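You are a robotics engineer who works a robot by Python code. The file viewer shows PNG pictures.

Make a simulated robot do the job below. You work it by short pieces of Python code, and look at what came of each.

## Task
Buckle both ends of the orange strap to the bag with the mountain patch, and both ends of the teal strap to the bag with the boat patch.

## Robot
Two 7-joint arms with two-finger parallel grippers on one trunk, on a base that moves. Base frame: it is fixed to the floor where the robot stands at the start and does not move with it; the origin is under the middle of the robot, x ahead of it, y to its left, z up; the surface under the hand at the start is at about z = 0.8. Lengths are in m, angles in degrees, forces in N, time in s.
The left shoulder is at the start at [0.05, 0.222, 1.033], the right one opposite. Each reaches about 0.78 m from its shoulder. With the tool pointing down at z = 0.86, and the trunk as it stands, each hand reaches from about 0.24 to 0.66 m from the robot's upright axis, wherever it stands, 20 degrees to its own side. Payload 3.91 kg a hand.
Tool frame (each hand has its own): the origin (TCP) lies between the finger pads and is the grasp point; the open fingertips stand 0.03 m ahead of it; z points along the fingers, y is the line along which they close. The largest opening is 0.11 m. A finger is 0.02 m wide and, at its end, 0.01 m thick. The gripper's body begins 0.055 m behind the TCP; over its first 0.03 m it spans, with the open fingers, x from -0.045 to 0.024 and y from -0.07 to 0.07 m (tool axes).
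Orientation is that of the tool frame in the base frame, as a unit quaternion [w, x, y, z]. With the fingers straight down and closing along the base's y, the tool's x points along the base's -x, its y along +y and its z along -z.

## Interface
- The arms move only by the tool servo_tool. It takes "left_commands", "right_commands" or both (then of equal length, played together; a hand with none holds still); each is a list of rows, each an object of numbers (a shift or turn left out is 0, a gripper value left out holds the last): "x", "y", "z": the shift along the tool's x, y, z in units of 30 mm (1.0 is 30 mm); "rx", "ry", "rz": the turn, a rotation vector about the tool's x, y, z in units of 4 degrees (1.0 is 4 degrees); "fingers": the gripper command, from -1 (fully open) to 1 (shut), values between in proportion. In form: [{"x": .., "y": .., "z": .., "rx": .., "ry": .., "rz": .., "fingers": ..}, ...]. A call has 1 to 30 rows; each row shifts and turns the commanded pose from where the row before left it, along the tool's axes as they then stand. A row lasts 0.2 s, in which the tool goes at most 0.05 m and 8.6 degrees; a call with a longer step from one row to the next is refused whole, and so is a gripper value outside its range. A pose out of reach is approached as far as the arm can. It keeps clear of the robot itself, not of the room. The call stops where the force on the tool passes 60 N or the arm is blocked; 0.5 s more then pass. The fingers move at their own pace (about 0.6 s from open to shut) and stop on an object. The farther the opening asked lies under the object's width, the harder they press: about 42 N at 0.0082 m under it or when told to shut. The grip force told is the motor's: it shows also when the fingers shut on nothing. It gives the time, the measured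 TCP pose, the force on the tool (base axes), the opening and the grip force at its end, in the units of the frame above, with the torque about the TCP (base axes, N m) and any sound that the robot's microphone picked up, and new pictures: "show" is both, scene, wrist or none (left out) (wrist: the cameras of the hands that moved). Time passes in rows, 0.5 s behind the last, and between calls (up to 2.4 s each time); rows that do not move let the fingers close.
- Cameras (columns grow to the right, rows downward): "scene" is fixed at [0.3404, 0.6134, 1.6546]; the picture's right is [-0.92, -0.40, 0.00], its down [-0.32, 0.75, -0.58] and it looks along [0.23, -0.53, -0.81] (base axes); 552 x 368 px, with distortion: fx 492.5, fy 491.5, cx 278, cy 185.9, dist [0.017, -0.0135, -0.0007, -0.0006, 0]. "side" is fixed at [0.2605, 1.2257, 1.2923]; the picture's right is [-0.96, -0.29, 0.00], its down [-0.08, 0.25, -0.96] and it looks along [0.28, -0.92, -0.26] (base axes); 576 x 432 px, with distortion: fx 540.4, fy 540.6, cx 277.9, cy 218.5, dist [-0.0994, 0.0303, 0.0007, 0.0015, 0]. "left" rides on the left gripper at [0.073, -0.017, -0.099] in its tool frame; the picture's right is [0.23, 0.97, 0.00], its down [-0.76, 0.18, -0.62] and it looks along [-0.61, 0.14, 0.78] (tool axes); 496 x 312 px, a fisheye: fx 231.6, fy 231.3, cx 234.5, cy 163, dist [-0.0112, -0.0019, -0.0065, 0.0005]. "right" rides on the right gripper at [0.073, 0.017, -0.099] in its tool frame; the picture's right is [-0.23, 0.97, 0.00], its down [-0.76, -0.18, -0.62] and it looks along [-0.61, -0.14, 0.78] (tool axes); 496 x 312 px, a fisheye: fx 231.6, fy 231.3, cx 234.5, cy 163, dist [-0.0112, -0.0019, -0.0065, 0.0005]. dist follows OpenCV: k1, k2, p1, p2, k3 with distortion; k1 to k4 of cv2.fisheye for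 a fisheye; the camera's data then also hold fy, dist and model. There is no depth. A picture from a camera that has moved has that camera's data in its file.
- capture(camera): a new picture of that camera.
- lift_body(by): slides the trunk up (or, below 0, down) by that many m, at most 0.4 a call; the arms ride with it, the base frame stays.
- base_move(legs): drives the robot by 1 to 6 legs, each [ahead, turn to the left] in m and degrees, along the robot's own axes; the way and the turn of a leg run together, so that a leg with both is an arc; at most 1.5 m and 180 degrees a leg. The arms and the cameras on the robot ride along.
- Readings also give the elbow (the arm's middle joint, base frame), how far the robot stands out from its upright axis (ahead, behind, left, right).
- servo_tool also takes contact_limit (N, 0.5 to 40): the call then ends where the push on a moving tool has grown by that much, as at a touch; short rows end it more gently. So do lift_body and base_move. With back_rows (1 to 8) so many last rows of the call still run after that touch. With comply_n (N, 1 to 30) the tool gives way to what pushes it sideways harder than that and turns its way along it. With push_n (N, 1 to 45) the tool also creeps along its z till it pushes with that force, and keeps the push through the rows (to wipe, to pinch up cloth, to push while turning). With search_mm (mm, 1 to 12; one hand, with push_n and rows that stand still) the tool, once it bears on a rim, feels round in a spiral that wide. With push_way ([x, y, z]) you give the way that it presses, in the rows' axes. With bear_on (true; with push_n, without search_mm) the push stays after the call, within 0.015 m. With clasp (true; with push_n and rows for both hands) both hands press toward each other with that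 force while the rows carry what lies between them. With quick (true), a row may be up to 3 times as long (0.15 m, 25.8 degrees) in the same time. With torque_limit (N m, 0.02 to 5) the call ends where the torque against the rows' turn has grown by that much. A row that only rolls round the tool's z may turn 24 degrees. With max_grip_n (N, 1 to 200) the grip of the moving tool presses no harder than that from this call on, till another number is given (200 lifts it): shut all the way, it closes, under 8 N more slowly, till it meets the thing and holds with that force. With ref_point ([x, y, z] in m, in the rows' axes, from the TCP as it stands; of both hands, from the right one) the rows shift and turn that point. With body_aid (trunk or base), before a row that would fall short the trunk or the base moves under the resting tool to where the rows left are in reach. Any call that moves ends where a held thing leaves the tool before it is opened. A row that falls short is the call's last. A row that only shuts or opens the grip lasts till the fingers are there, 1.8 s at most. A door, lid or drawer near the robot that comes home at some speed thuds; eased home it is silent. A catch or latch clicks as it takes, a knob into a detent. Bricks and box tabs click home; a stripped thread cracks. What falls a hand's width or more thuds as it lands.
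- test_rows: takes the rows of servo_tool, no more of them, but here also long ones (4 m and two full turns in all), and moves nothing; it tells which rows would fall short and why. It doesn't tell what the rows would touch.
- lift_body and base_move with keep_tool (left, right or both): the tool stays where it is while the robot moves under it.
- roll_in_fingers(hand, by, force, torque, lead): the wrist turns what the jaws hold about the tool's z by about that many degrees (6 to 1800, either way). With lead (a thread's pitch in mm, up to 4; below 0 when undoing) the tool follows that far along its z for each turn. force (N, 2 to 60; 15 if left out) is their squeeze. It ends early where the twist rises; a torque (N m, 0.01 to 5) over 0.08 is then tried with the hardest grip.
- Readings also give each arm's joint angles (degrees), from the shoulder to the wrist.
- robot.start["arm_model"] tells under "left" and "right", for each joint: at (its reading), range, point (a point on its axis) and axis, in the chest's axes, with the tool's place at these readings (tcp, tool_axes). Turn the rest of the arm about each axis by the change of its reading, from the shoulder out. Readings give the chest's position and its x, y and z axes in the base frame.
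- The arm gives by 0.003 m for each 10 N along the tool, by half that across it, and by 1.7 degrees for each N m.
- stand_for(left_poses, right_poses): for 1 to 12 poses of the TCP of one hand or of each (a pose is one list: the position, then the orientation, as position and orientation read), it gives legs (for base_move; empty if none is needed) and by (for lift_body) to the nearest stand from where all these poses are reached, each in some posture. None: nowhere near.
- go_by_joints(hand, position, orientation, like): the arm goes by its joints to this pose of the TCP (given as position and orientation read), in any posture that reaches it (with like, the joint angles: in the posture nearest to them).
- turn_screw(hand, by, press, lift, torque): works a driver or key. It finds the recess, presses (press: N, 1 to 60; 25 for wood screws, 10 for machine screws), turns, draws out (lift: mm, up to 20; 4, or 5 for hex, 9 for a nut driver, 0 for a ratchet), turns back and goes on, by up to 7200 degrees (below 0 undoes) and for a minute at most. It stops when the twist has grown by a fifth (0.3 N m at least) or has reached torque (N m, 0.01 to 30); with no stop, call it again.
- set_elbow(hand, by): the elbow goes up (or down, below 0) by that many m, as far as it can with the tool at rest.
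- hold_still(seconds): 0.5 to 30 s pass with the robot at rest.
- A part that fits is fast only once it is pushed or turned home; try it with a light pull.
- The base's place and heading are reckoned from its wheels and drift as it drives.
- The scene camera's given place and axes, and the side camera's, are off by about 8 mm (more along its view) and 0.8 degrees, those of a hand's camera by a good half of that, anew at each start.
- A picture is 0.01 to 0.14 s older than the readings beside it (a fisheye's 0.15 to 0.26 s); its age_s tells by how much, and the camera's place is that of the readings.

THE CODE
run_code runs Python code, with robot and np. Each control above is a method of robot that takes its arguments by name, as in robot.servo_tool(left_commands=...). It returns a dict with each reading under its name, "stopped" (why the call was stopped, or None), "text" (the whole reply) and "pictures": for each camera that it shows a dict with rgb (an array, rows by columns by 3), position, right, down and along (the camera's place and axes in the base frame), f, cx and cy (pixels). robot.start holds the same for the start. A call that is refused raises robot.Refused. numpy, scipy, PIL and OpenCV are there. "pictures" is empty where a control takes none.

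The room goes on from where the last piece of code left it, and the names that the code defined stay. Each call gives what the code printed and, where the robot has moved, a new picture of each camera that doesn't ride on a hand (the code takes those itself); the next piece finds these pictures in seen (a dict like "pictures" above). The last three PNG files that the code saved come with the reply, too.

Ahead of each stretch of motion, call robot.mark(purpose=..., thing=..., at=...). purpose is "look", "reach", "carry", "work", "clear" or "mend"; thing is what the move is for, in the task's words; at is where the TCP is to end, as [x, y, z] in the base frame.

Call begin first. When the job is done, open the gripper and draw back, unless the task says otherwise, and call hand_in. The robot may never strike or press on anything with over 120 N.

Request:
begin()

```text
The code runs in /workdir/runs/start0.
time_s: 0.0
left_position: [0.3284, 0.2351, 1.1233]
left_orientation: [-0.001, -0.001, 1.0, 0.0]
left_wrist_force: [0.5, 0.1, 0.0]
left_torque: [0.0, 0.01, -0.01]
left_width: 0.11
left_grip_force: 0.1
left_joint angles: [-11.5, 137.4, 44.6, 103.2, 141.7, -98.7, 41.8]
left_elbow: [0.1054, 0.4125, 1.2549]
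right_position: [0.4596, -0.068, 1.0761]
right_orientation: [0.0, 0.0, 1.0, 0.0]
right_wrist_force: [-0.4, -0.5, 0.0]
right_torque: [0.04, 0.01, 0.04]
right_width: 0.11
right_grip_force: 0.1
right_joint angles: [110.4, 16.3, -74.8, 72.3, -76.2, 115.2, -118.2]
right_elbow: [0.3212, -0.2868, 1.1382]
trunk travel left (down, up): [-0.275, 0.207]
robot x, y, heading: [-0.0003, 0.0003, 0.1]
stands out: [0.507, 0.293, 0.488, 0.357]
chest position: [0.001, 0.001, 1.0322]
chest axes: [[1.0, 0.0, 0.0], [0.0, 1.0, 0.0], [0.0, 0.0, 1.0]]
at 0 s; pictures: scene, side
```

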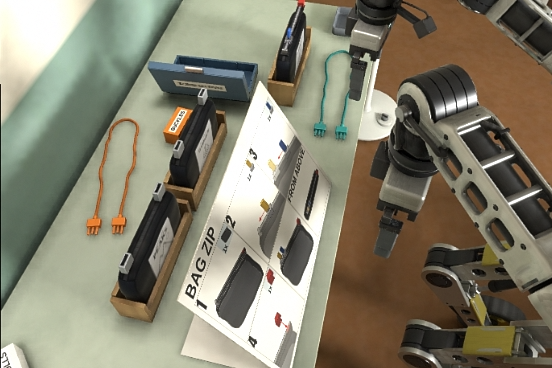

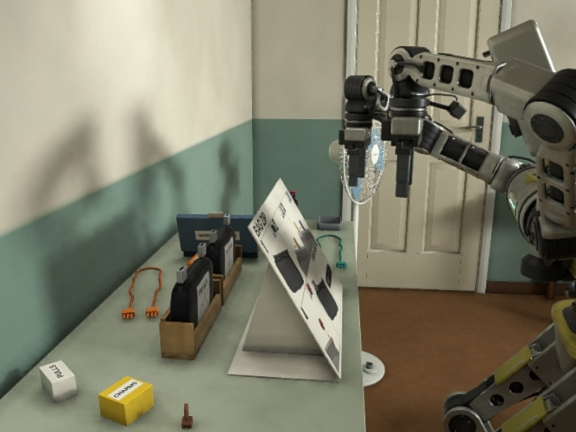

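```python
import numpy as np, cv2
from PIL import Image
print(robot.start.keys())
print(robot.start['arm_model'])
def save(p,name,scale=3,crop=None):
    im=p['rgb']
    if crop is not None:
        x0,y0,x1,y1=crop; im=im[y0:y1,x0:x1]
    im=cv2.resize(im,None,fx=scale,fy=scale,interpolation=cv2.INTER_CUBIC)
    Image.fromarray(im).save(name)
P0={}
for c in ['scene','side','left','right']:
    r=robot.capture(camera=c)
    print(r.keys() if c=='scene' else '')
    P0[c]=r['pictures'][c] if 'pictures' in r else r
    print({k:v for k,v in P0[c].items() if k!='rgb'})
save(P0['scene'],'scene.png',3)
save(P0['left'],'left.png',3)
save(P0['right'],'right.png',3)
```

```text
dict_keys(['stopped', 'text', 'time_s', 'left_position', 'left_orientation', 'left_wrist_force', 'left_torque', 'left_width', 'left_grip_force', 'left_joint angles', 'left_elbow', 'right_position', 'right_orientation', 'right_wrist_force', 'right_torque', 'right_width', 'right_grip_force', 'right_joint angles', 'right_elbow', 'trunk travel left (down, up)', 'robot x, y, heading', 'stands out', 'chest position', 'chest axes', 'pictures', 'arm_model'])
{'left': {'at': [-11.47, 137.37, 44.64, 103.16, 141.72, -98.73, 41.8], 'range': [[-66.0, 170.0], [-23.0, 147.0], [-147.0, 147.0], [2.0, 144.0], [-164.0, 164.0], [-115.0, 115.0], [-172.0, 172.0]], 'point': [[0.05, 0.1578, 0.0], [0.05, 0.2222, 0.0], [0.0631, 0.2827, 0.0644], [0.1094, 0.4134, 0.2211], [0.1838, 0.3637, 0.2506], [0.3283, 0.2349, 0.2805], [0.3284, 0.2349, 0.2255]], 'axis': [[0.0, -1.0, 0.0], [0.98, 0.0, -0.1988], [-0.1463, -0.6772, -0.7211], [0.5928, 0.5235, -0.612], [-0.7379, 0.6576, -0.1522], [-0.6653, -0.7466, -0.0005], [-0.0006, 0.0, 1.0]], 'slides': [False, False, False, False, False, False, False], 'tcp': [0.3285, 0.2349, 0.0905], 'tool_axes':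 [[-1.0, -0.0017, -0.0006], [-0.0017, 1.0, 0.0], [0.0006, 0.0, -1.0]]}, 'right': {'at': [110.38, 16.3, -74.82, 72.33, -76.22, 115.16, -118.18], 'range': [[-66.0, 170.0], [-23.0, 147.0], [-147.0, 147.0], [2.0, 144.0], [-164.0, 164.0], [-115.0, 115.0], [-172.0, 172.0]], 'point': [[0.05, -0.1578, 0.0], [0.05, -0.2222, 0.0], [0.1303, -0.2473, 0.0298], [0.321, -0.2872, 0.1062], [0.3766, -0.2247, 0.1497], [0.4605, -0.0686, 0.233], [0.4605, -0.0686, 0.178]], 'axis': [[0.0, -1.0, 0.0], [0.3482, 0.0, -0.9374], [0.8997, -0.2807, 0.3342], [-0.4049, -0.2513, 0.8791], [0.4283, 0.7974, 0.4252], [-0.881, 0.473, 0.0003], [-0.0003, 0.0001, -1.0]], 'slides': [False, False, False, False, False, False, False], 'tcp': [0.4605, -0.0685, 0.043], 'tool_axes': [[-1.0, 0.0009, 0.0003], [0.0009, 1.0, 0.0001], [-0.0003, 0.0001, -1.0]]}}
dict_keys(['stopped', 'text', 'taken', 'pictures'])
{'position': array([0.3404, 0.6134, 1.6546]), 'right': array([-0.9183, -0.3958,  0.    ]), 'down': array([-0.3221,  0.7473, -0.5812]), 'along': array([ 0.23  , -0.5338, -0.8137]), 'f': 492.5, 'cx': 278.0, 'cy': 185.9, 'fy': 491.5, 'dist': array([ 0.017 , -0.0135, -0.0007, -0.0006,  0.    ]), 'model': 'radial', 'age_s': 0.114}

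{'position': array([0.2605, 1.2257, 1.2923]), 'right': array([-0.9564, -0.292 ,  0.    ]), 'down': array([-0.0768,  0.2517, -0.9648]), 'along': array([ 0.2817, -0.9227, -0.2632]), 'f': 540.4, 'cx': 277.9, 'cy': 218.5, 'fy': 540.6, 'dist': array([-0.0994,  0.0303,  0.0007,  0.0015,  0.    ]), 'model': 'radial', 'age_s': 0.102}

{'position': array([0.2549, 0.2178, 1.2217]), 'right': array([-0.2278,  0.9738, -0.0011]), 'down': array([0.7614, 0.1788, 0.6232]), 'along': array([ 0.607 ,  0.1412, -0.7821]), 'f': 231.6, 'cx': 234.5, 'cy': 163.0, 'fy': 231.3, 'dist': array([-0.0112, -0.0019, -0.0065,  0.0005]), 'model': 'fisheye', 'age_s': 0.206}

{'position': array([ 0.3864, -0.0518,  1.1745]), 'right': array([2.290e-01, 9.734e-01, 6.000e-04]), 'down': array([ 0.7614, -0.1794,  0.6229]), 'along': array([ 0.6065, -0.1421, -0.7823]), 'f': 231.6, 'cx': 234.5, 'cy': 163.0, 'fy': 231.3, 'dist': array([-0.0112, -0.0019, -0.0065,  0.0005]), 'model': 'fisheye', 'age_s': 0.211}
at 0 s; pictures: scene.png, left.png, right.png
```

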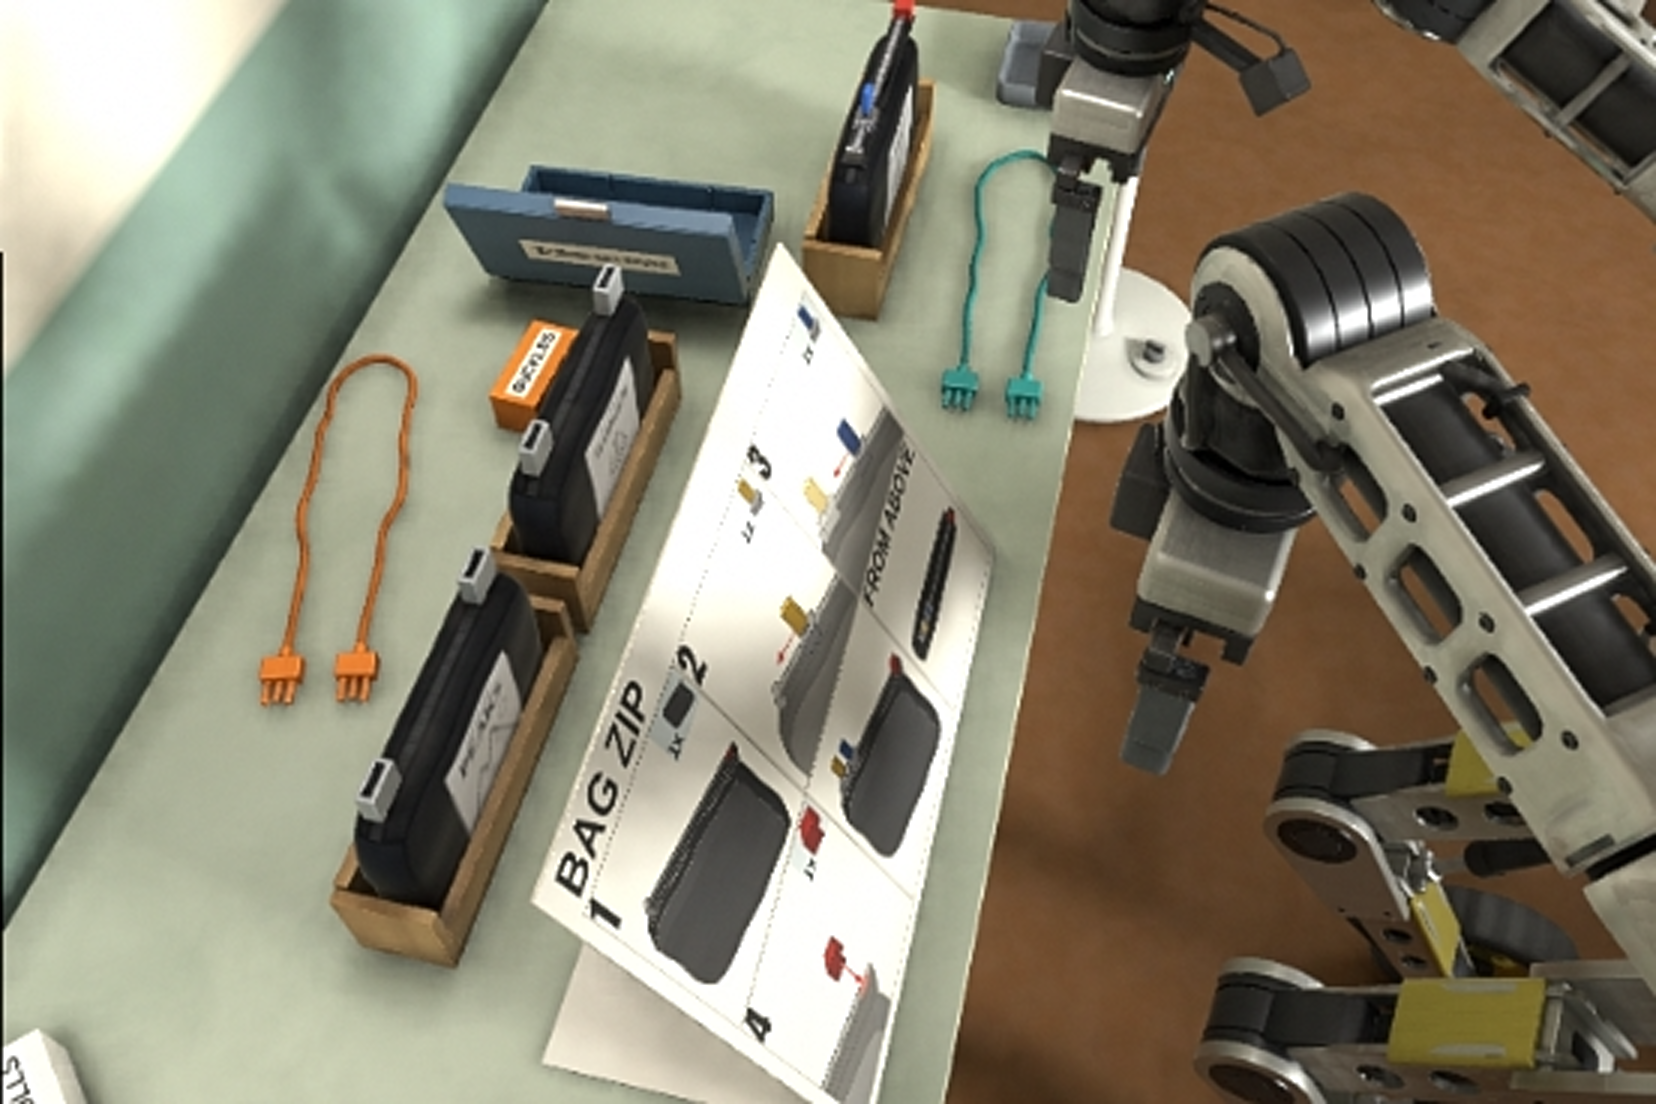

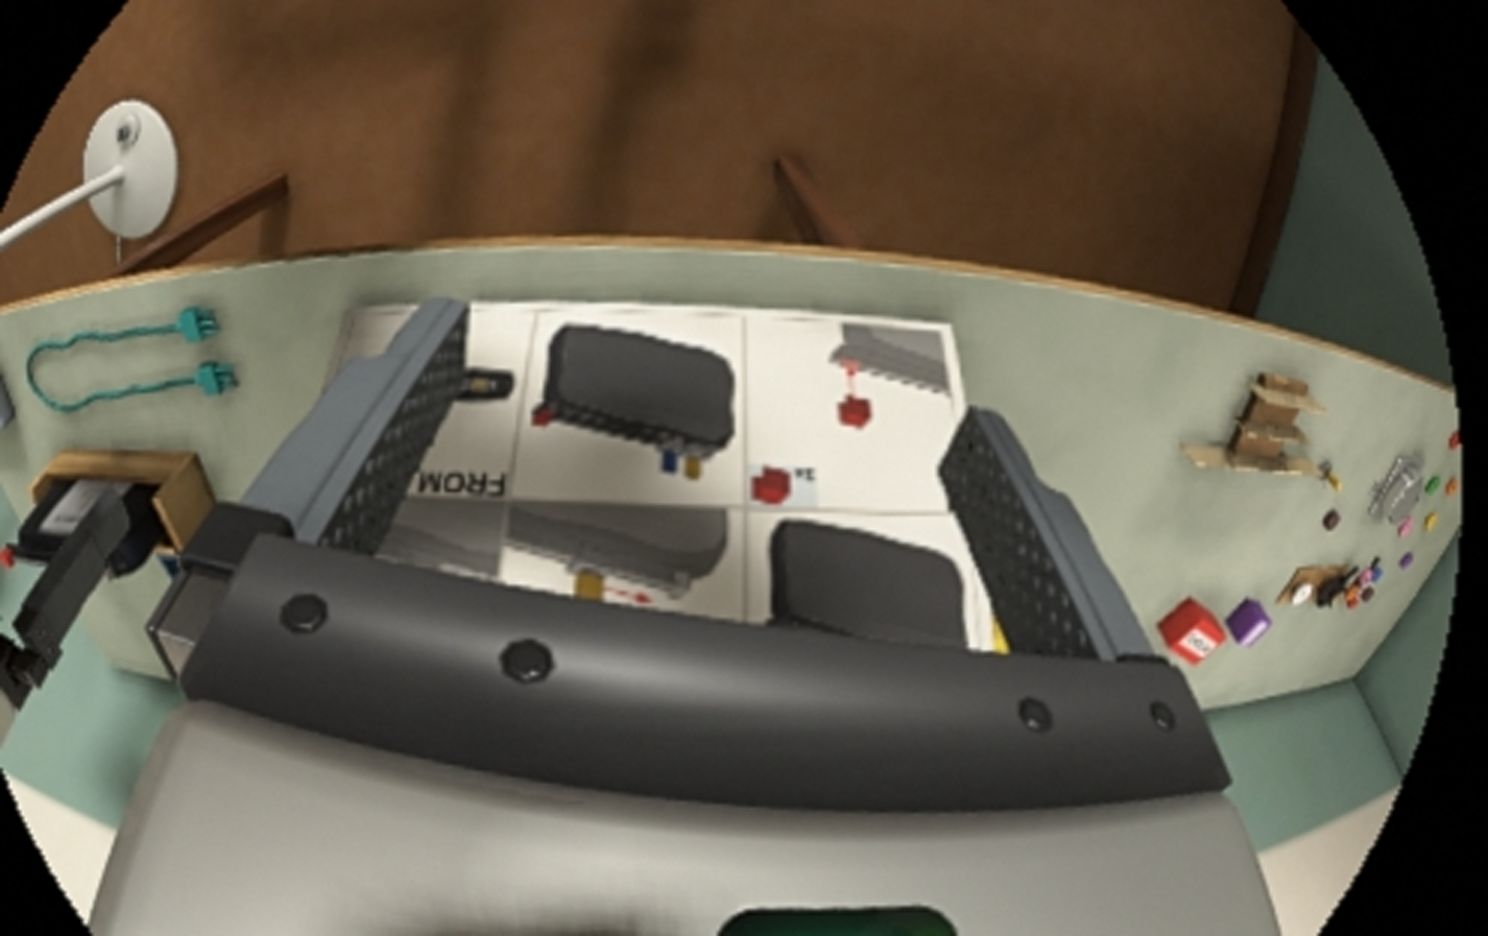

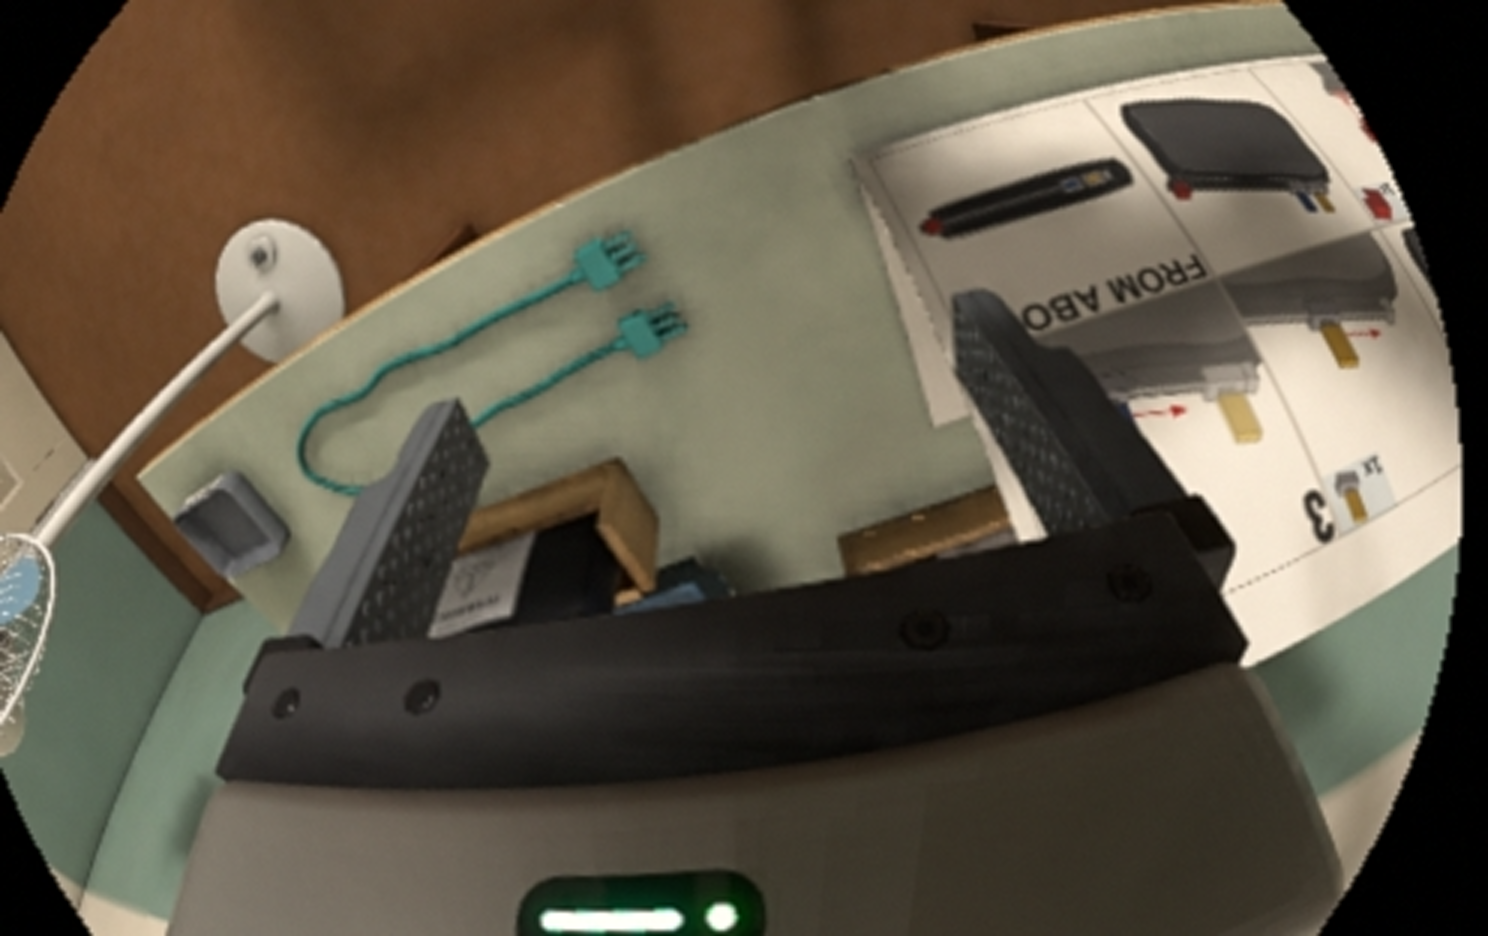

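```python
def avgcap(c,n=6):
    ps=[robot.capture(camera=c)['pictures'][c] for i in range(n)]
    p=dict(ps[0]); p['rgb']=np.clip(np.mean([q['rgb'].astype(float) for q in ps],0)+.5,0,255).astype(np.uint8)
    print(c,'std',np.std([q['rgb'].astype(float) for q in ps],0).mean())
    return p
for c in ['scene','side','left','right']: P0[c]=avgcap(c)
save(P0['scene'],'a.png',7,(70,150,230,330))
save(P0['scene'],'b.png',8,(140,70,260,220))
save(P0['side'],'c.png',6,(100,170,380,390))
```

```text
scene std 0.6927528741732877
side std 0.6644842366892674
left std 3.6684496231039625
right std 4.6126679446724665
at 0 s; pictures: a.png, b.png, c.png
```

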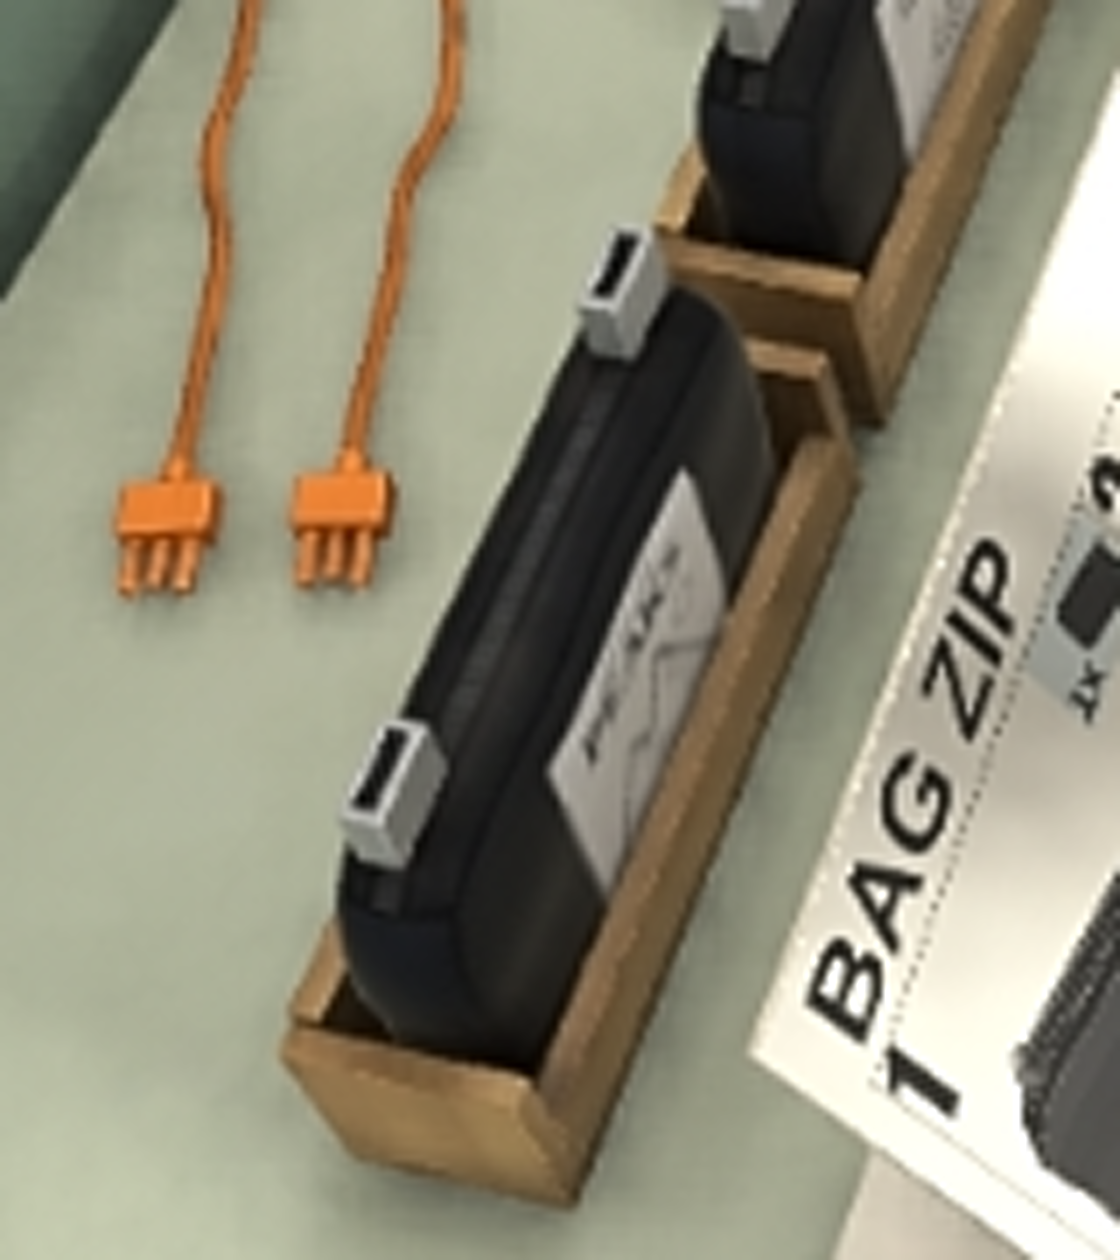

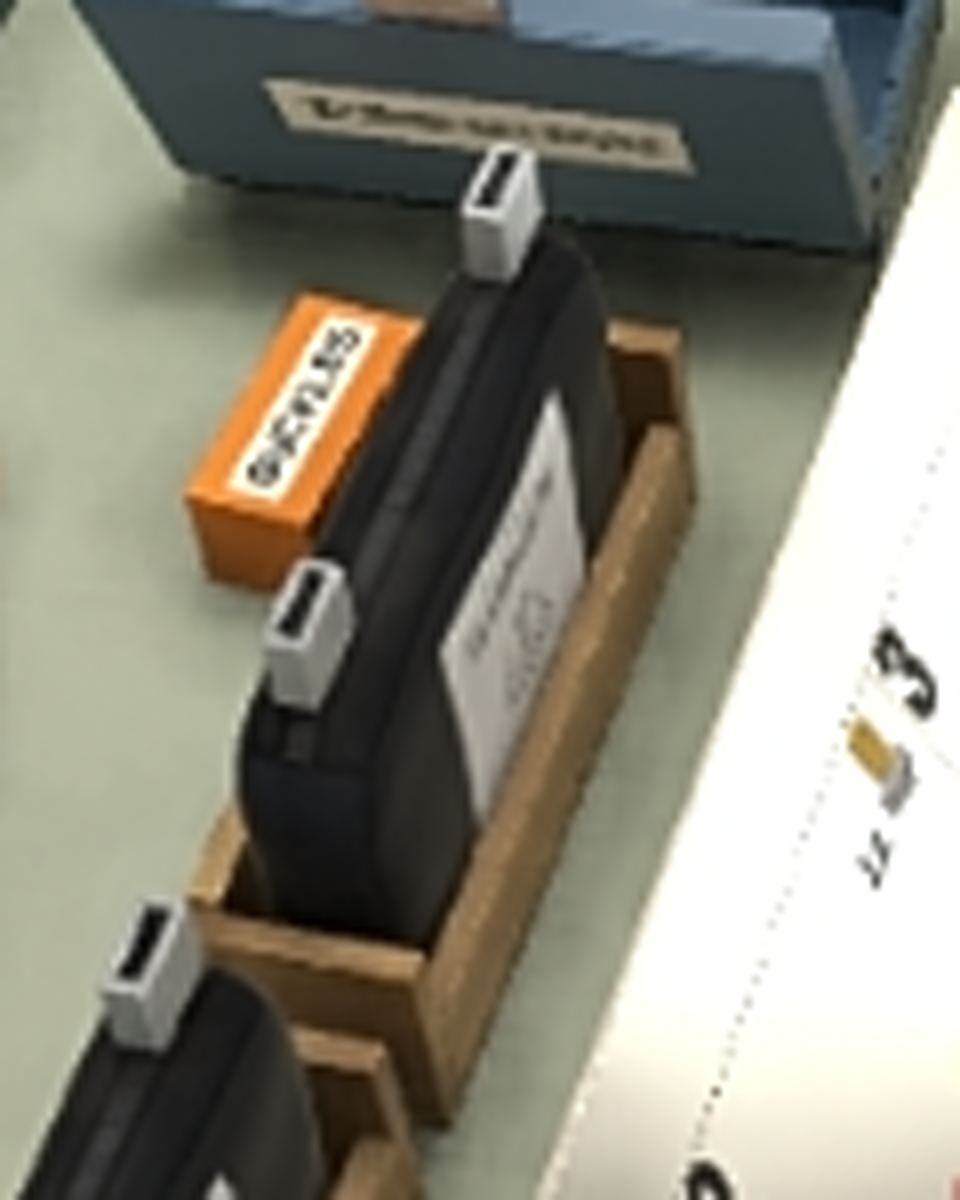

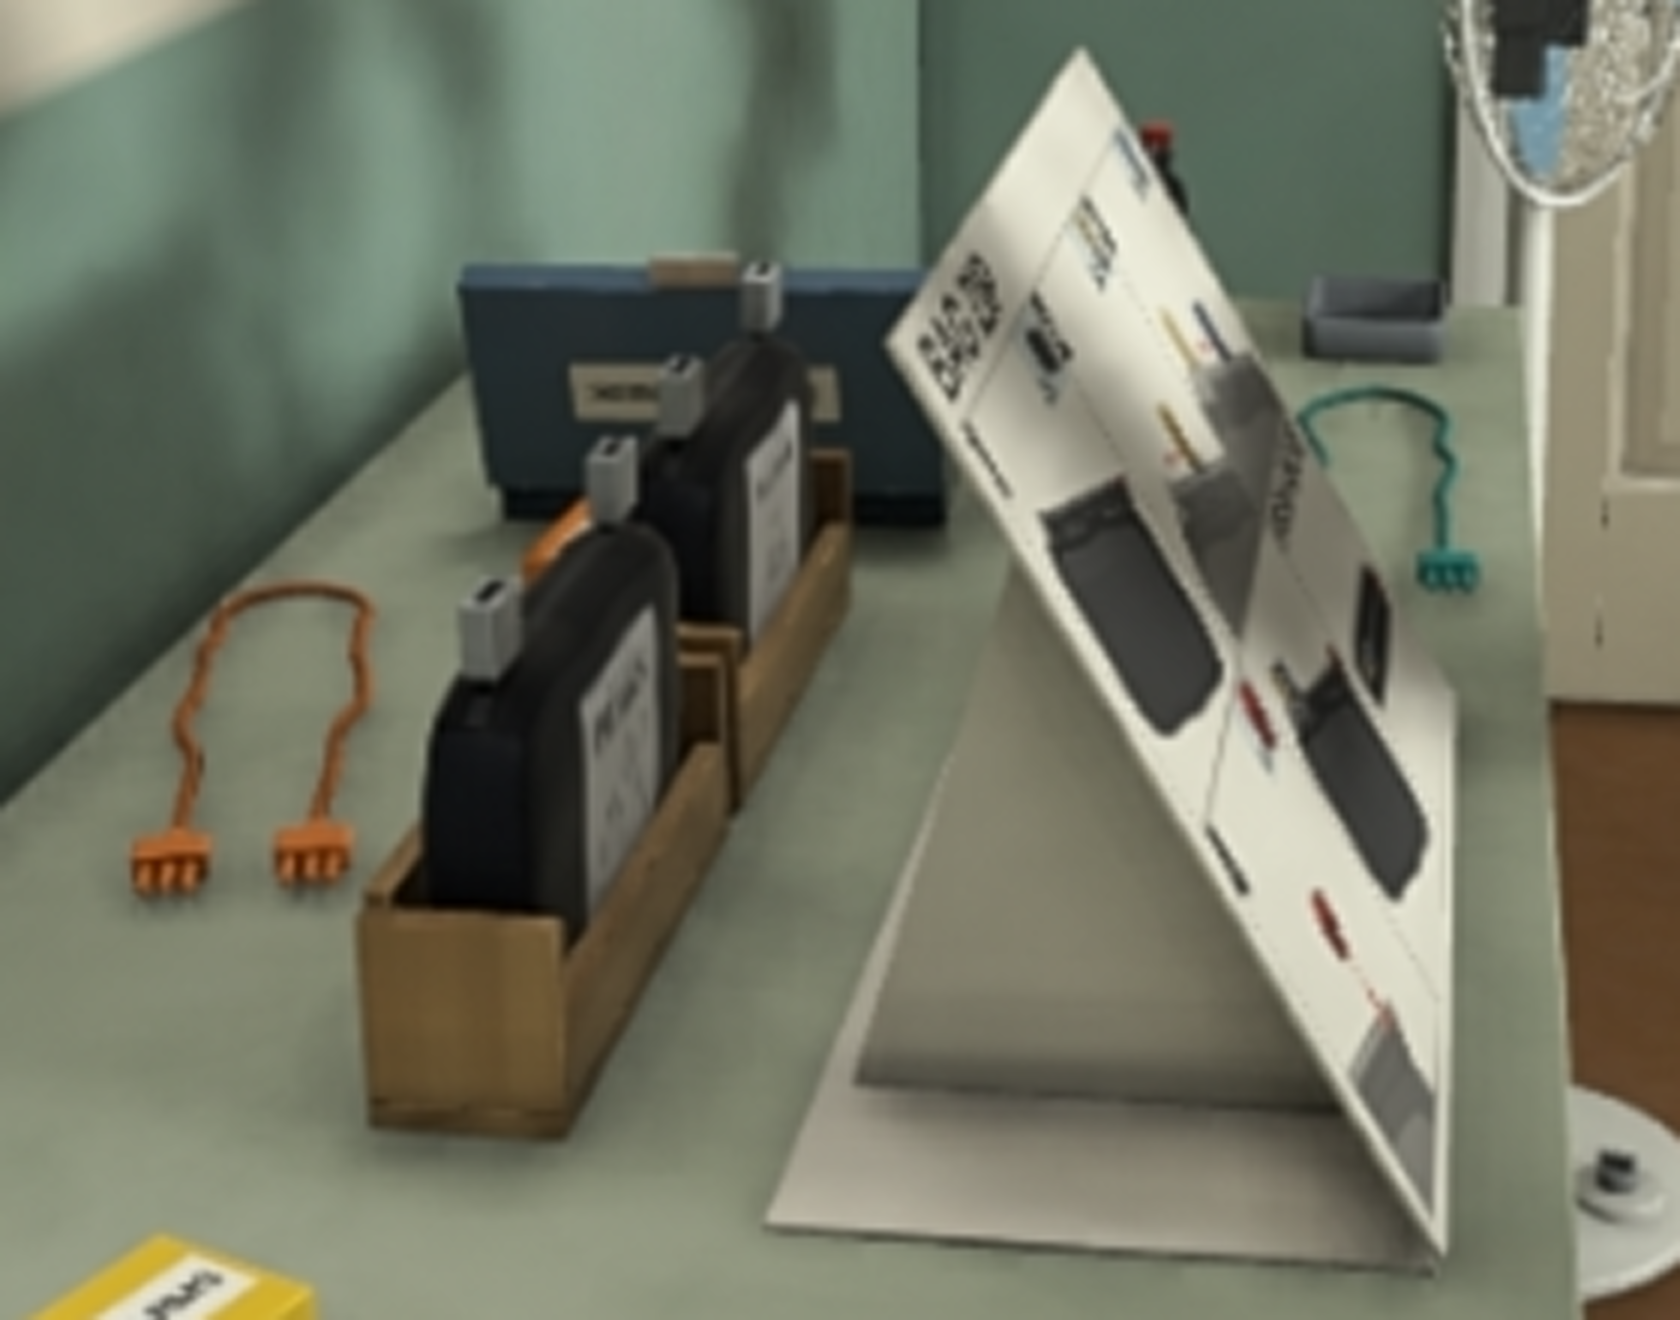

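```python
from scipy.spatial.transform import Rotation as Rot
from scipy.optimize import least_squares
def camR(p): return np.array([p['right'],p['down'],p['along']]).T
def camK(p): return np.array([[p['f'],0,p['cx']],[0,p['fy'],p['cy']],[0,0,1.]])
def ray(p,uv):
    a=np.array(uv,float).reshape(1,1,2)
    if p['model']=='fisheye': n=cv2.fisheye.undistortPoints(a,camK(p),np.array(p['dist']).reshape(4,1))
    else: n=cv2.undistortPoints(a,camK(p),np.array(p['dist']))
    d=camR(p)@np.array([n[0,0,0],n[0,0,1],1.]); return np.array(p['position']),d/np.linalg.norm(d)
def proj(p,X):
    X=np.atleast_2d(np.array(X,float)); c=(X-p['position'])@camR(p)
    if p['model']=='fisheye':
        r=np.hypot(c[:,0],c[:,1]); th=np.arctan2(r,c[:,2]); k=p['dist']
        td=th*(1+k[0]*th**2+k[1]*th**4+k[2]*th**6+k[3]*th**8); s=td/np.maximum(r,1e-9)
        return np.c_[p['f']*c[:,0]*s+p['cx'],p['fy']*c[:,1]*s+p['cy']]
    return cv2.projectPoints(c,np.zeros(3),np.zeros(3),camK(p),np.array(p['dist']))[0][:,0]
def onz(p,uv,z):
    o,d=ray(p,uv); return o+d*(z-o[2])/d[2]
def tri(*obs):
    A=np.zeros((3,3));b=np.zeros(3);L=[]
    for p,uv in obs:
        o,d=ray(p,uv);M=np.eye(3)-np.outer(d,d);A+=M;b+=M@o;L.append((o,M))
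    X=np.linalg.solve(A,b); return X,[round(np.linalg.norm(M@(X-o))*1000,1) for o,M in L]
def up(u,v,s,x0=0,y0=0): return ((u+.5)/s-.5+x0,(v+.5)/s-.5+y0)
np.set_printoptions(precision=4,suppress=True)
S,D=P0['scene'],P0['side']
A=lambda u,v:up(u,v,7,70,150); B=lambda u,v:up(u,v,8,140,70); C=lambda u,v:up(u,v,6,100,170); F=lambda u,v:up(u,v,3)
for n,a,c in [('M1',A(382,768),C(490,592)),('M2',A(614,266),C(612,448)),('B1',B(302,600),C(682,364)),('B2',B(497,180),C(762,268)),
 ('O far',A(166,503),C(170,845)),('O near',A(341,495),C(314,836)),('card top L',F(533,903),C(887,345)),('card top R',F(779,243),C(1082,48)),('card bot R',F(995,552),C(1455,690)),('card foot',F(543,1061),C(768,1222)),
 ('stand corner',A(575,1205),C(565,1135)),('stand top',A(290,1035),C(362,908)),('teal near',F(1023,387),C(1448,558)),('lid',F(445,185),C(462,270))]:
    print(n,*tri((S,a),(D,c)))
save(P0['scene'],'a.png',8,(255,0,380,150))
save(P0['right'],'b.png',8,(130,60,250,220))
save(P0['side'],'c.png',14,(185,220,255,330))
```

```text
M1 [0.7106 0.3754 0.9389] [np.float64(1.8), np.float64(1.8)]
M2 [0.7355 0.2323 0.9394] [np.float64(2.4), np.float64(2.4)]
B1 [0.7526 0.1317 0.9405] [np.float64(2.6), np.float64(2.6)]
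B2 [ 0.7781 -0.0117  0.9403] [np.float64(2.6), np.float64(2.6)]
O far [0.9018 0.2744 0.7807] [np.float64(0.5), np.float64(0.5)]
O near [0.8545 0.2519 0.7815] [np.float64(1.4), np.float64(1.4)]
card top L [0.5563 0.435  1.0486] [np.float64(2.6), np.float64(2.6)]
card top R [0.6287 0.0176 1.0494] [np.float64(4.3), np.float64(4.3)]
card bot R [ 0.477  -0.01    0.7837] [np.float64(5.1), np.float64(5.1)]
card foot [0.5995 0.4369 0.773 ] [np.float64(3.7), np.float64(3.7)]
stand corner [0.6786 0.4078 0.7724] [np.float64(2.4), np.float64(2.4)]
stand top [0.7395 0.4155 0.8451] [np.float64(1.2), np.float64(1.2)]
teal near [ 0.5109 -0.1723  0.7817] [np.float64(5.8), np.float64(5.8)]
lid [ 0.9561 -0.0781  0.9089] [np.float64(2.3), np.float64(2.3)]
at 0 s; pictures: a.png, b.png, c.png
```

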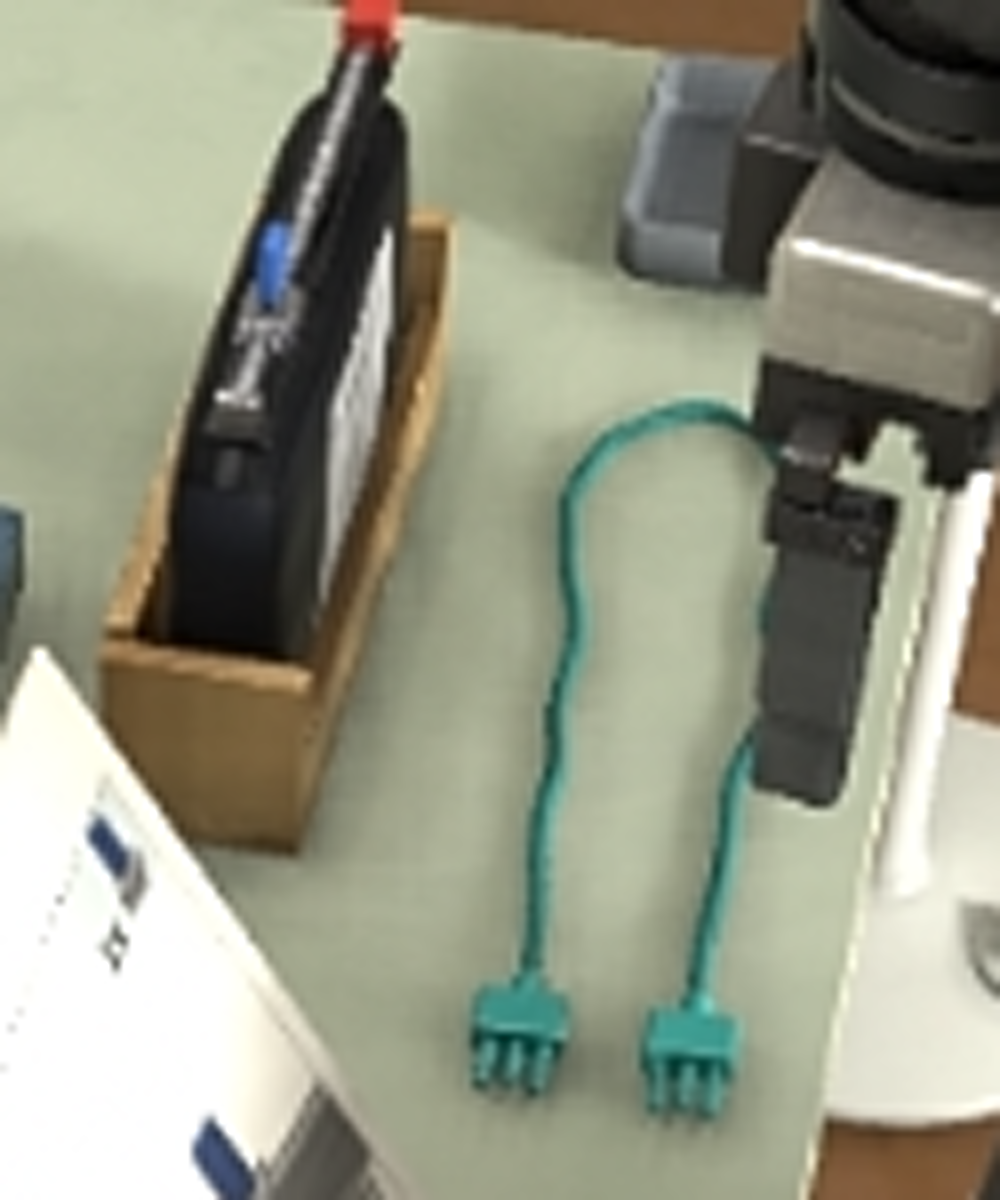

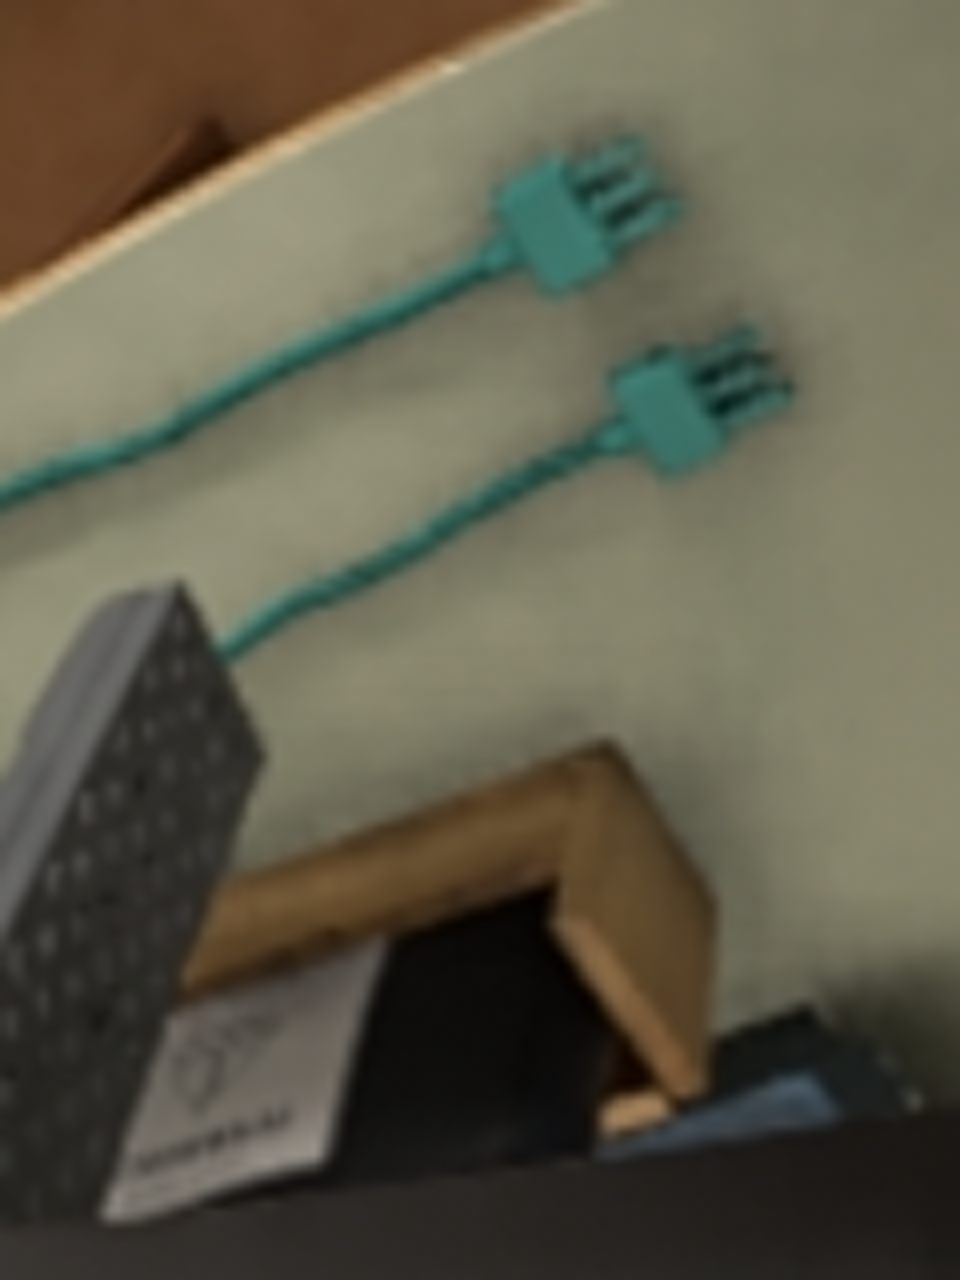

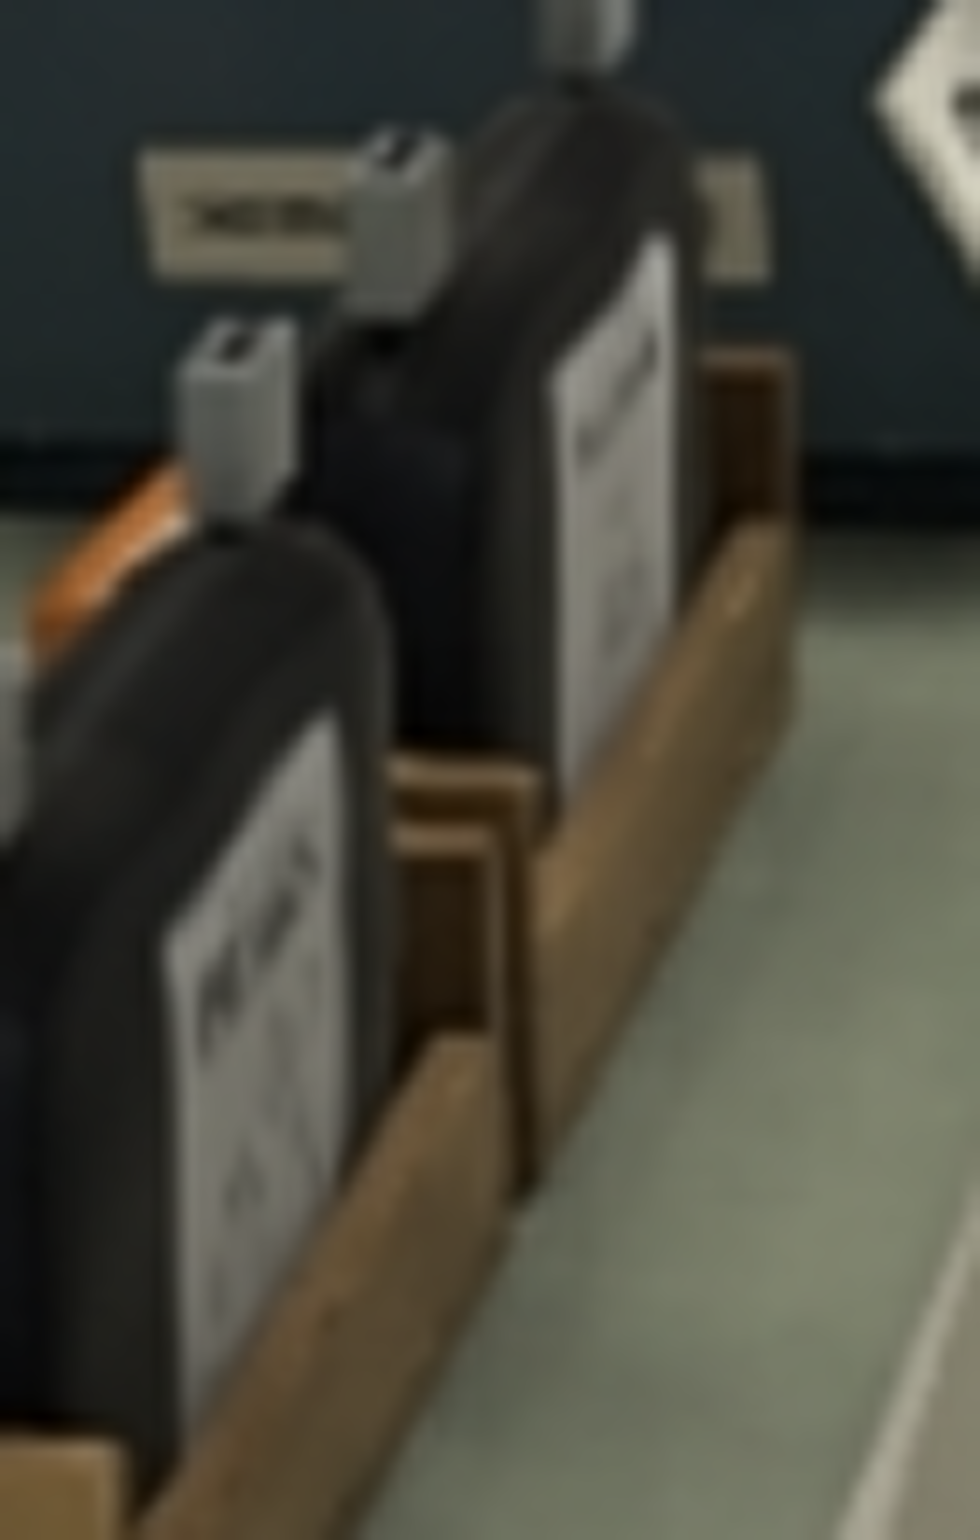

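```python
save(D,'a.png',6,(330,10,576,230))
save(D,'b.png',5,(330,200,576,432))
save(S,'c.png',5,(300,50,552,368))
th=np.radians(9.9); U=np.array([np.cos(th),np.sin(th),0]); V=np.array([-np.sin(th),np.cos(th),0]); Z=np.array([0,0,1.])
TM=np.array([U,V,Z])
T=lambda X: TM@np.array(X)
Wd=lambda x: TM.T@np.array(x,float)
for n,uv in [('edge',(945,1100)),('edge',(1075,420)),('wall',(5,935)),('wall',(548,0)),('right end',(1000,14)),('o loop',(375,357)),('t loop',(1020,153)),('stand3',(877,317)),('stand3 b',(815,312)),('toolbox',(745,303)),('toolbox',(490,285)),('buck',(497,428)),('standB',(587,630)),('standB',(682,397))]:
    print(n,T(onz(S,F(*uv),0.773)))
L0,R0=P0['left'],P0['right']
for n,uv in [('leg',(285,180)),('leg',(785,160)),('fan',(130,170))]: print(n,T(onz(L0,F(*uv),0.0)))
for n,uv in [('leg',(470,230)),('fan',(280,290))]: print(n,T(onz(R0,F(*uv),0.0)))
for uv in [(0,305),(600,238),(1450,385)]: print('edge L',T(onz(L0,F(*uv),0.773)))
for uv in [(140,475),(700,135),(1200,3)]: print('edge R',T(onz(R0,F(*uv),0.773)))
```

```text
edge [0.4349 0.2947 0.773 ]
edge [ 0.4345 -0.2411  0.773 ]
wall [1.0188 0.3307 0.773 ]
wall [ 1.0257 -0.6697  0.773 ]
right end [ 0.5818 -0.7523  0.773 ]
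o loop [ 0.9961 -0.1761  0.773 ]
t loop [ 0.5284 -0.5484  0.773 ]
stand3 [ 0.6102 -0.3152  0.773 ]
stand3 b [ 0.6616 -0.3088  0.773 ]
toolbox [ 0.7211 -0.3054  0.773 ]
toolbox [ 0.9357 -0.2758  0.773 ]
buck [ 0.873  -0.1279  0.773 ]
standB [0.7433 0.0344 0.773 ]
standB [ 0.7419 -0.1926  0.773 ]
leg [ 0.5331 -0.6383  0.    ]
leg [0.52   0.3227 0.    ]
fan [ 0.4362 -1.0844  0.    ]
leg [ 0.5202 -0.6359  0.    ]
fan [ 0.4162 -1.0716  0.    ]
edge L [ 0.4379 -0.57    0.773 ]
edge L [0.4342 0.1086 0.773 ]
edge L [0.4214 1.1217 0.773 ]
edge R [ 0.4372 -0.7307  0.773 ]
edge R [ 0.4301 -0.1449  0.773 ]
edge R [0.4271 0.1991 0.773 ]
at 0 s; pictures: a.png, b.png, c.png
```

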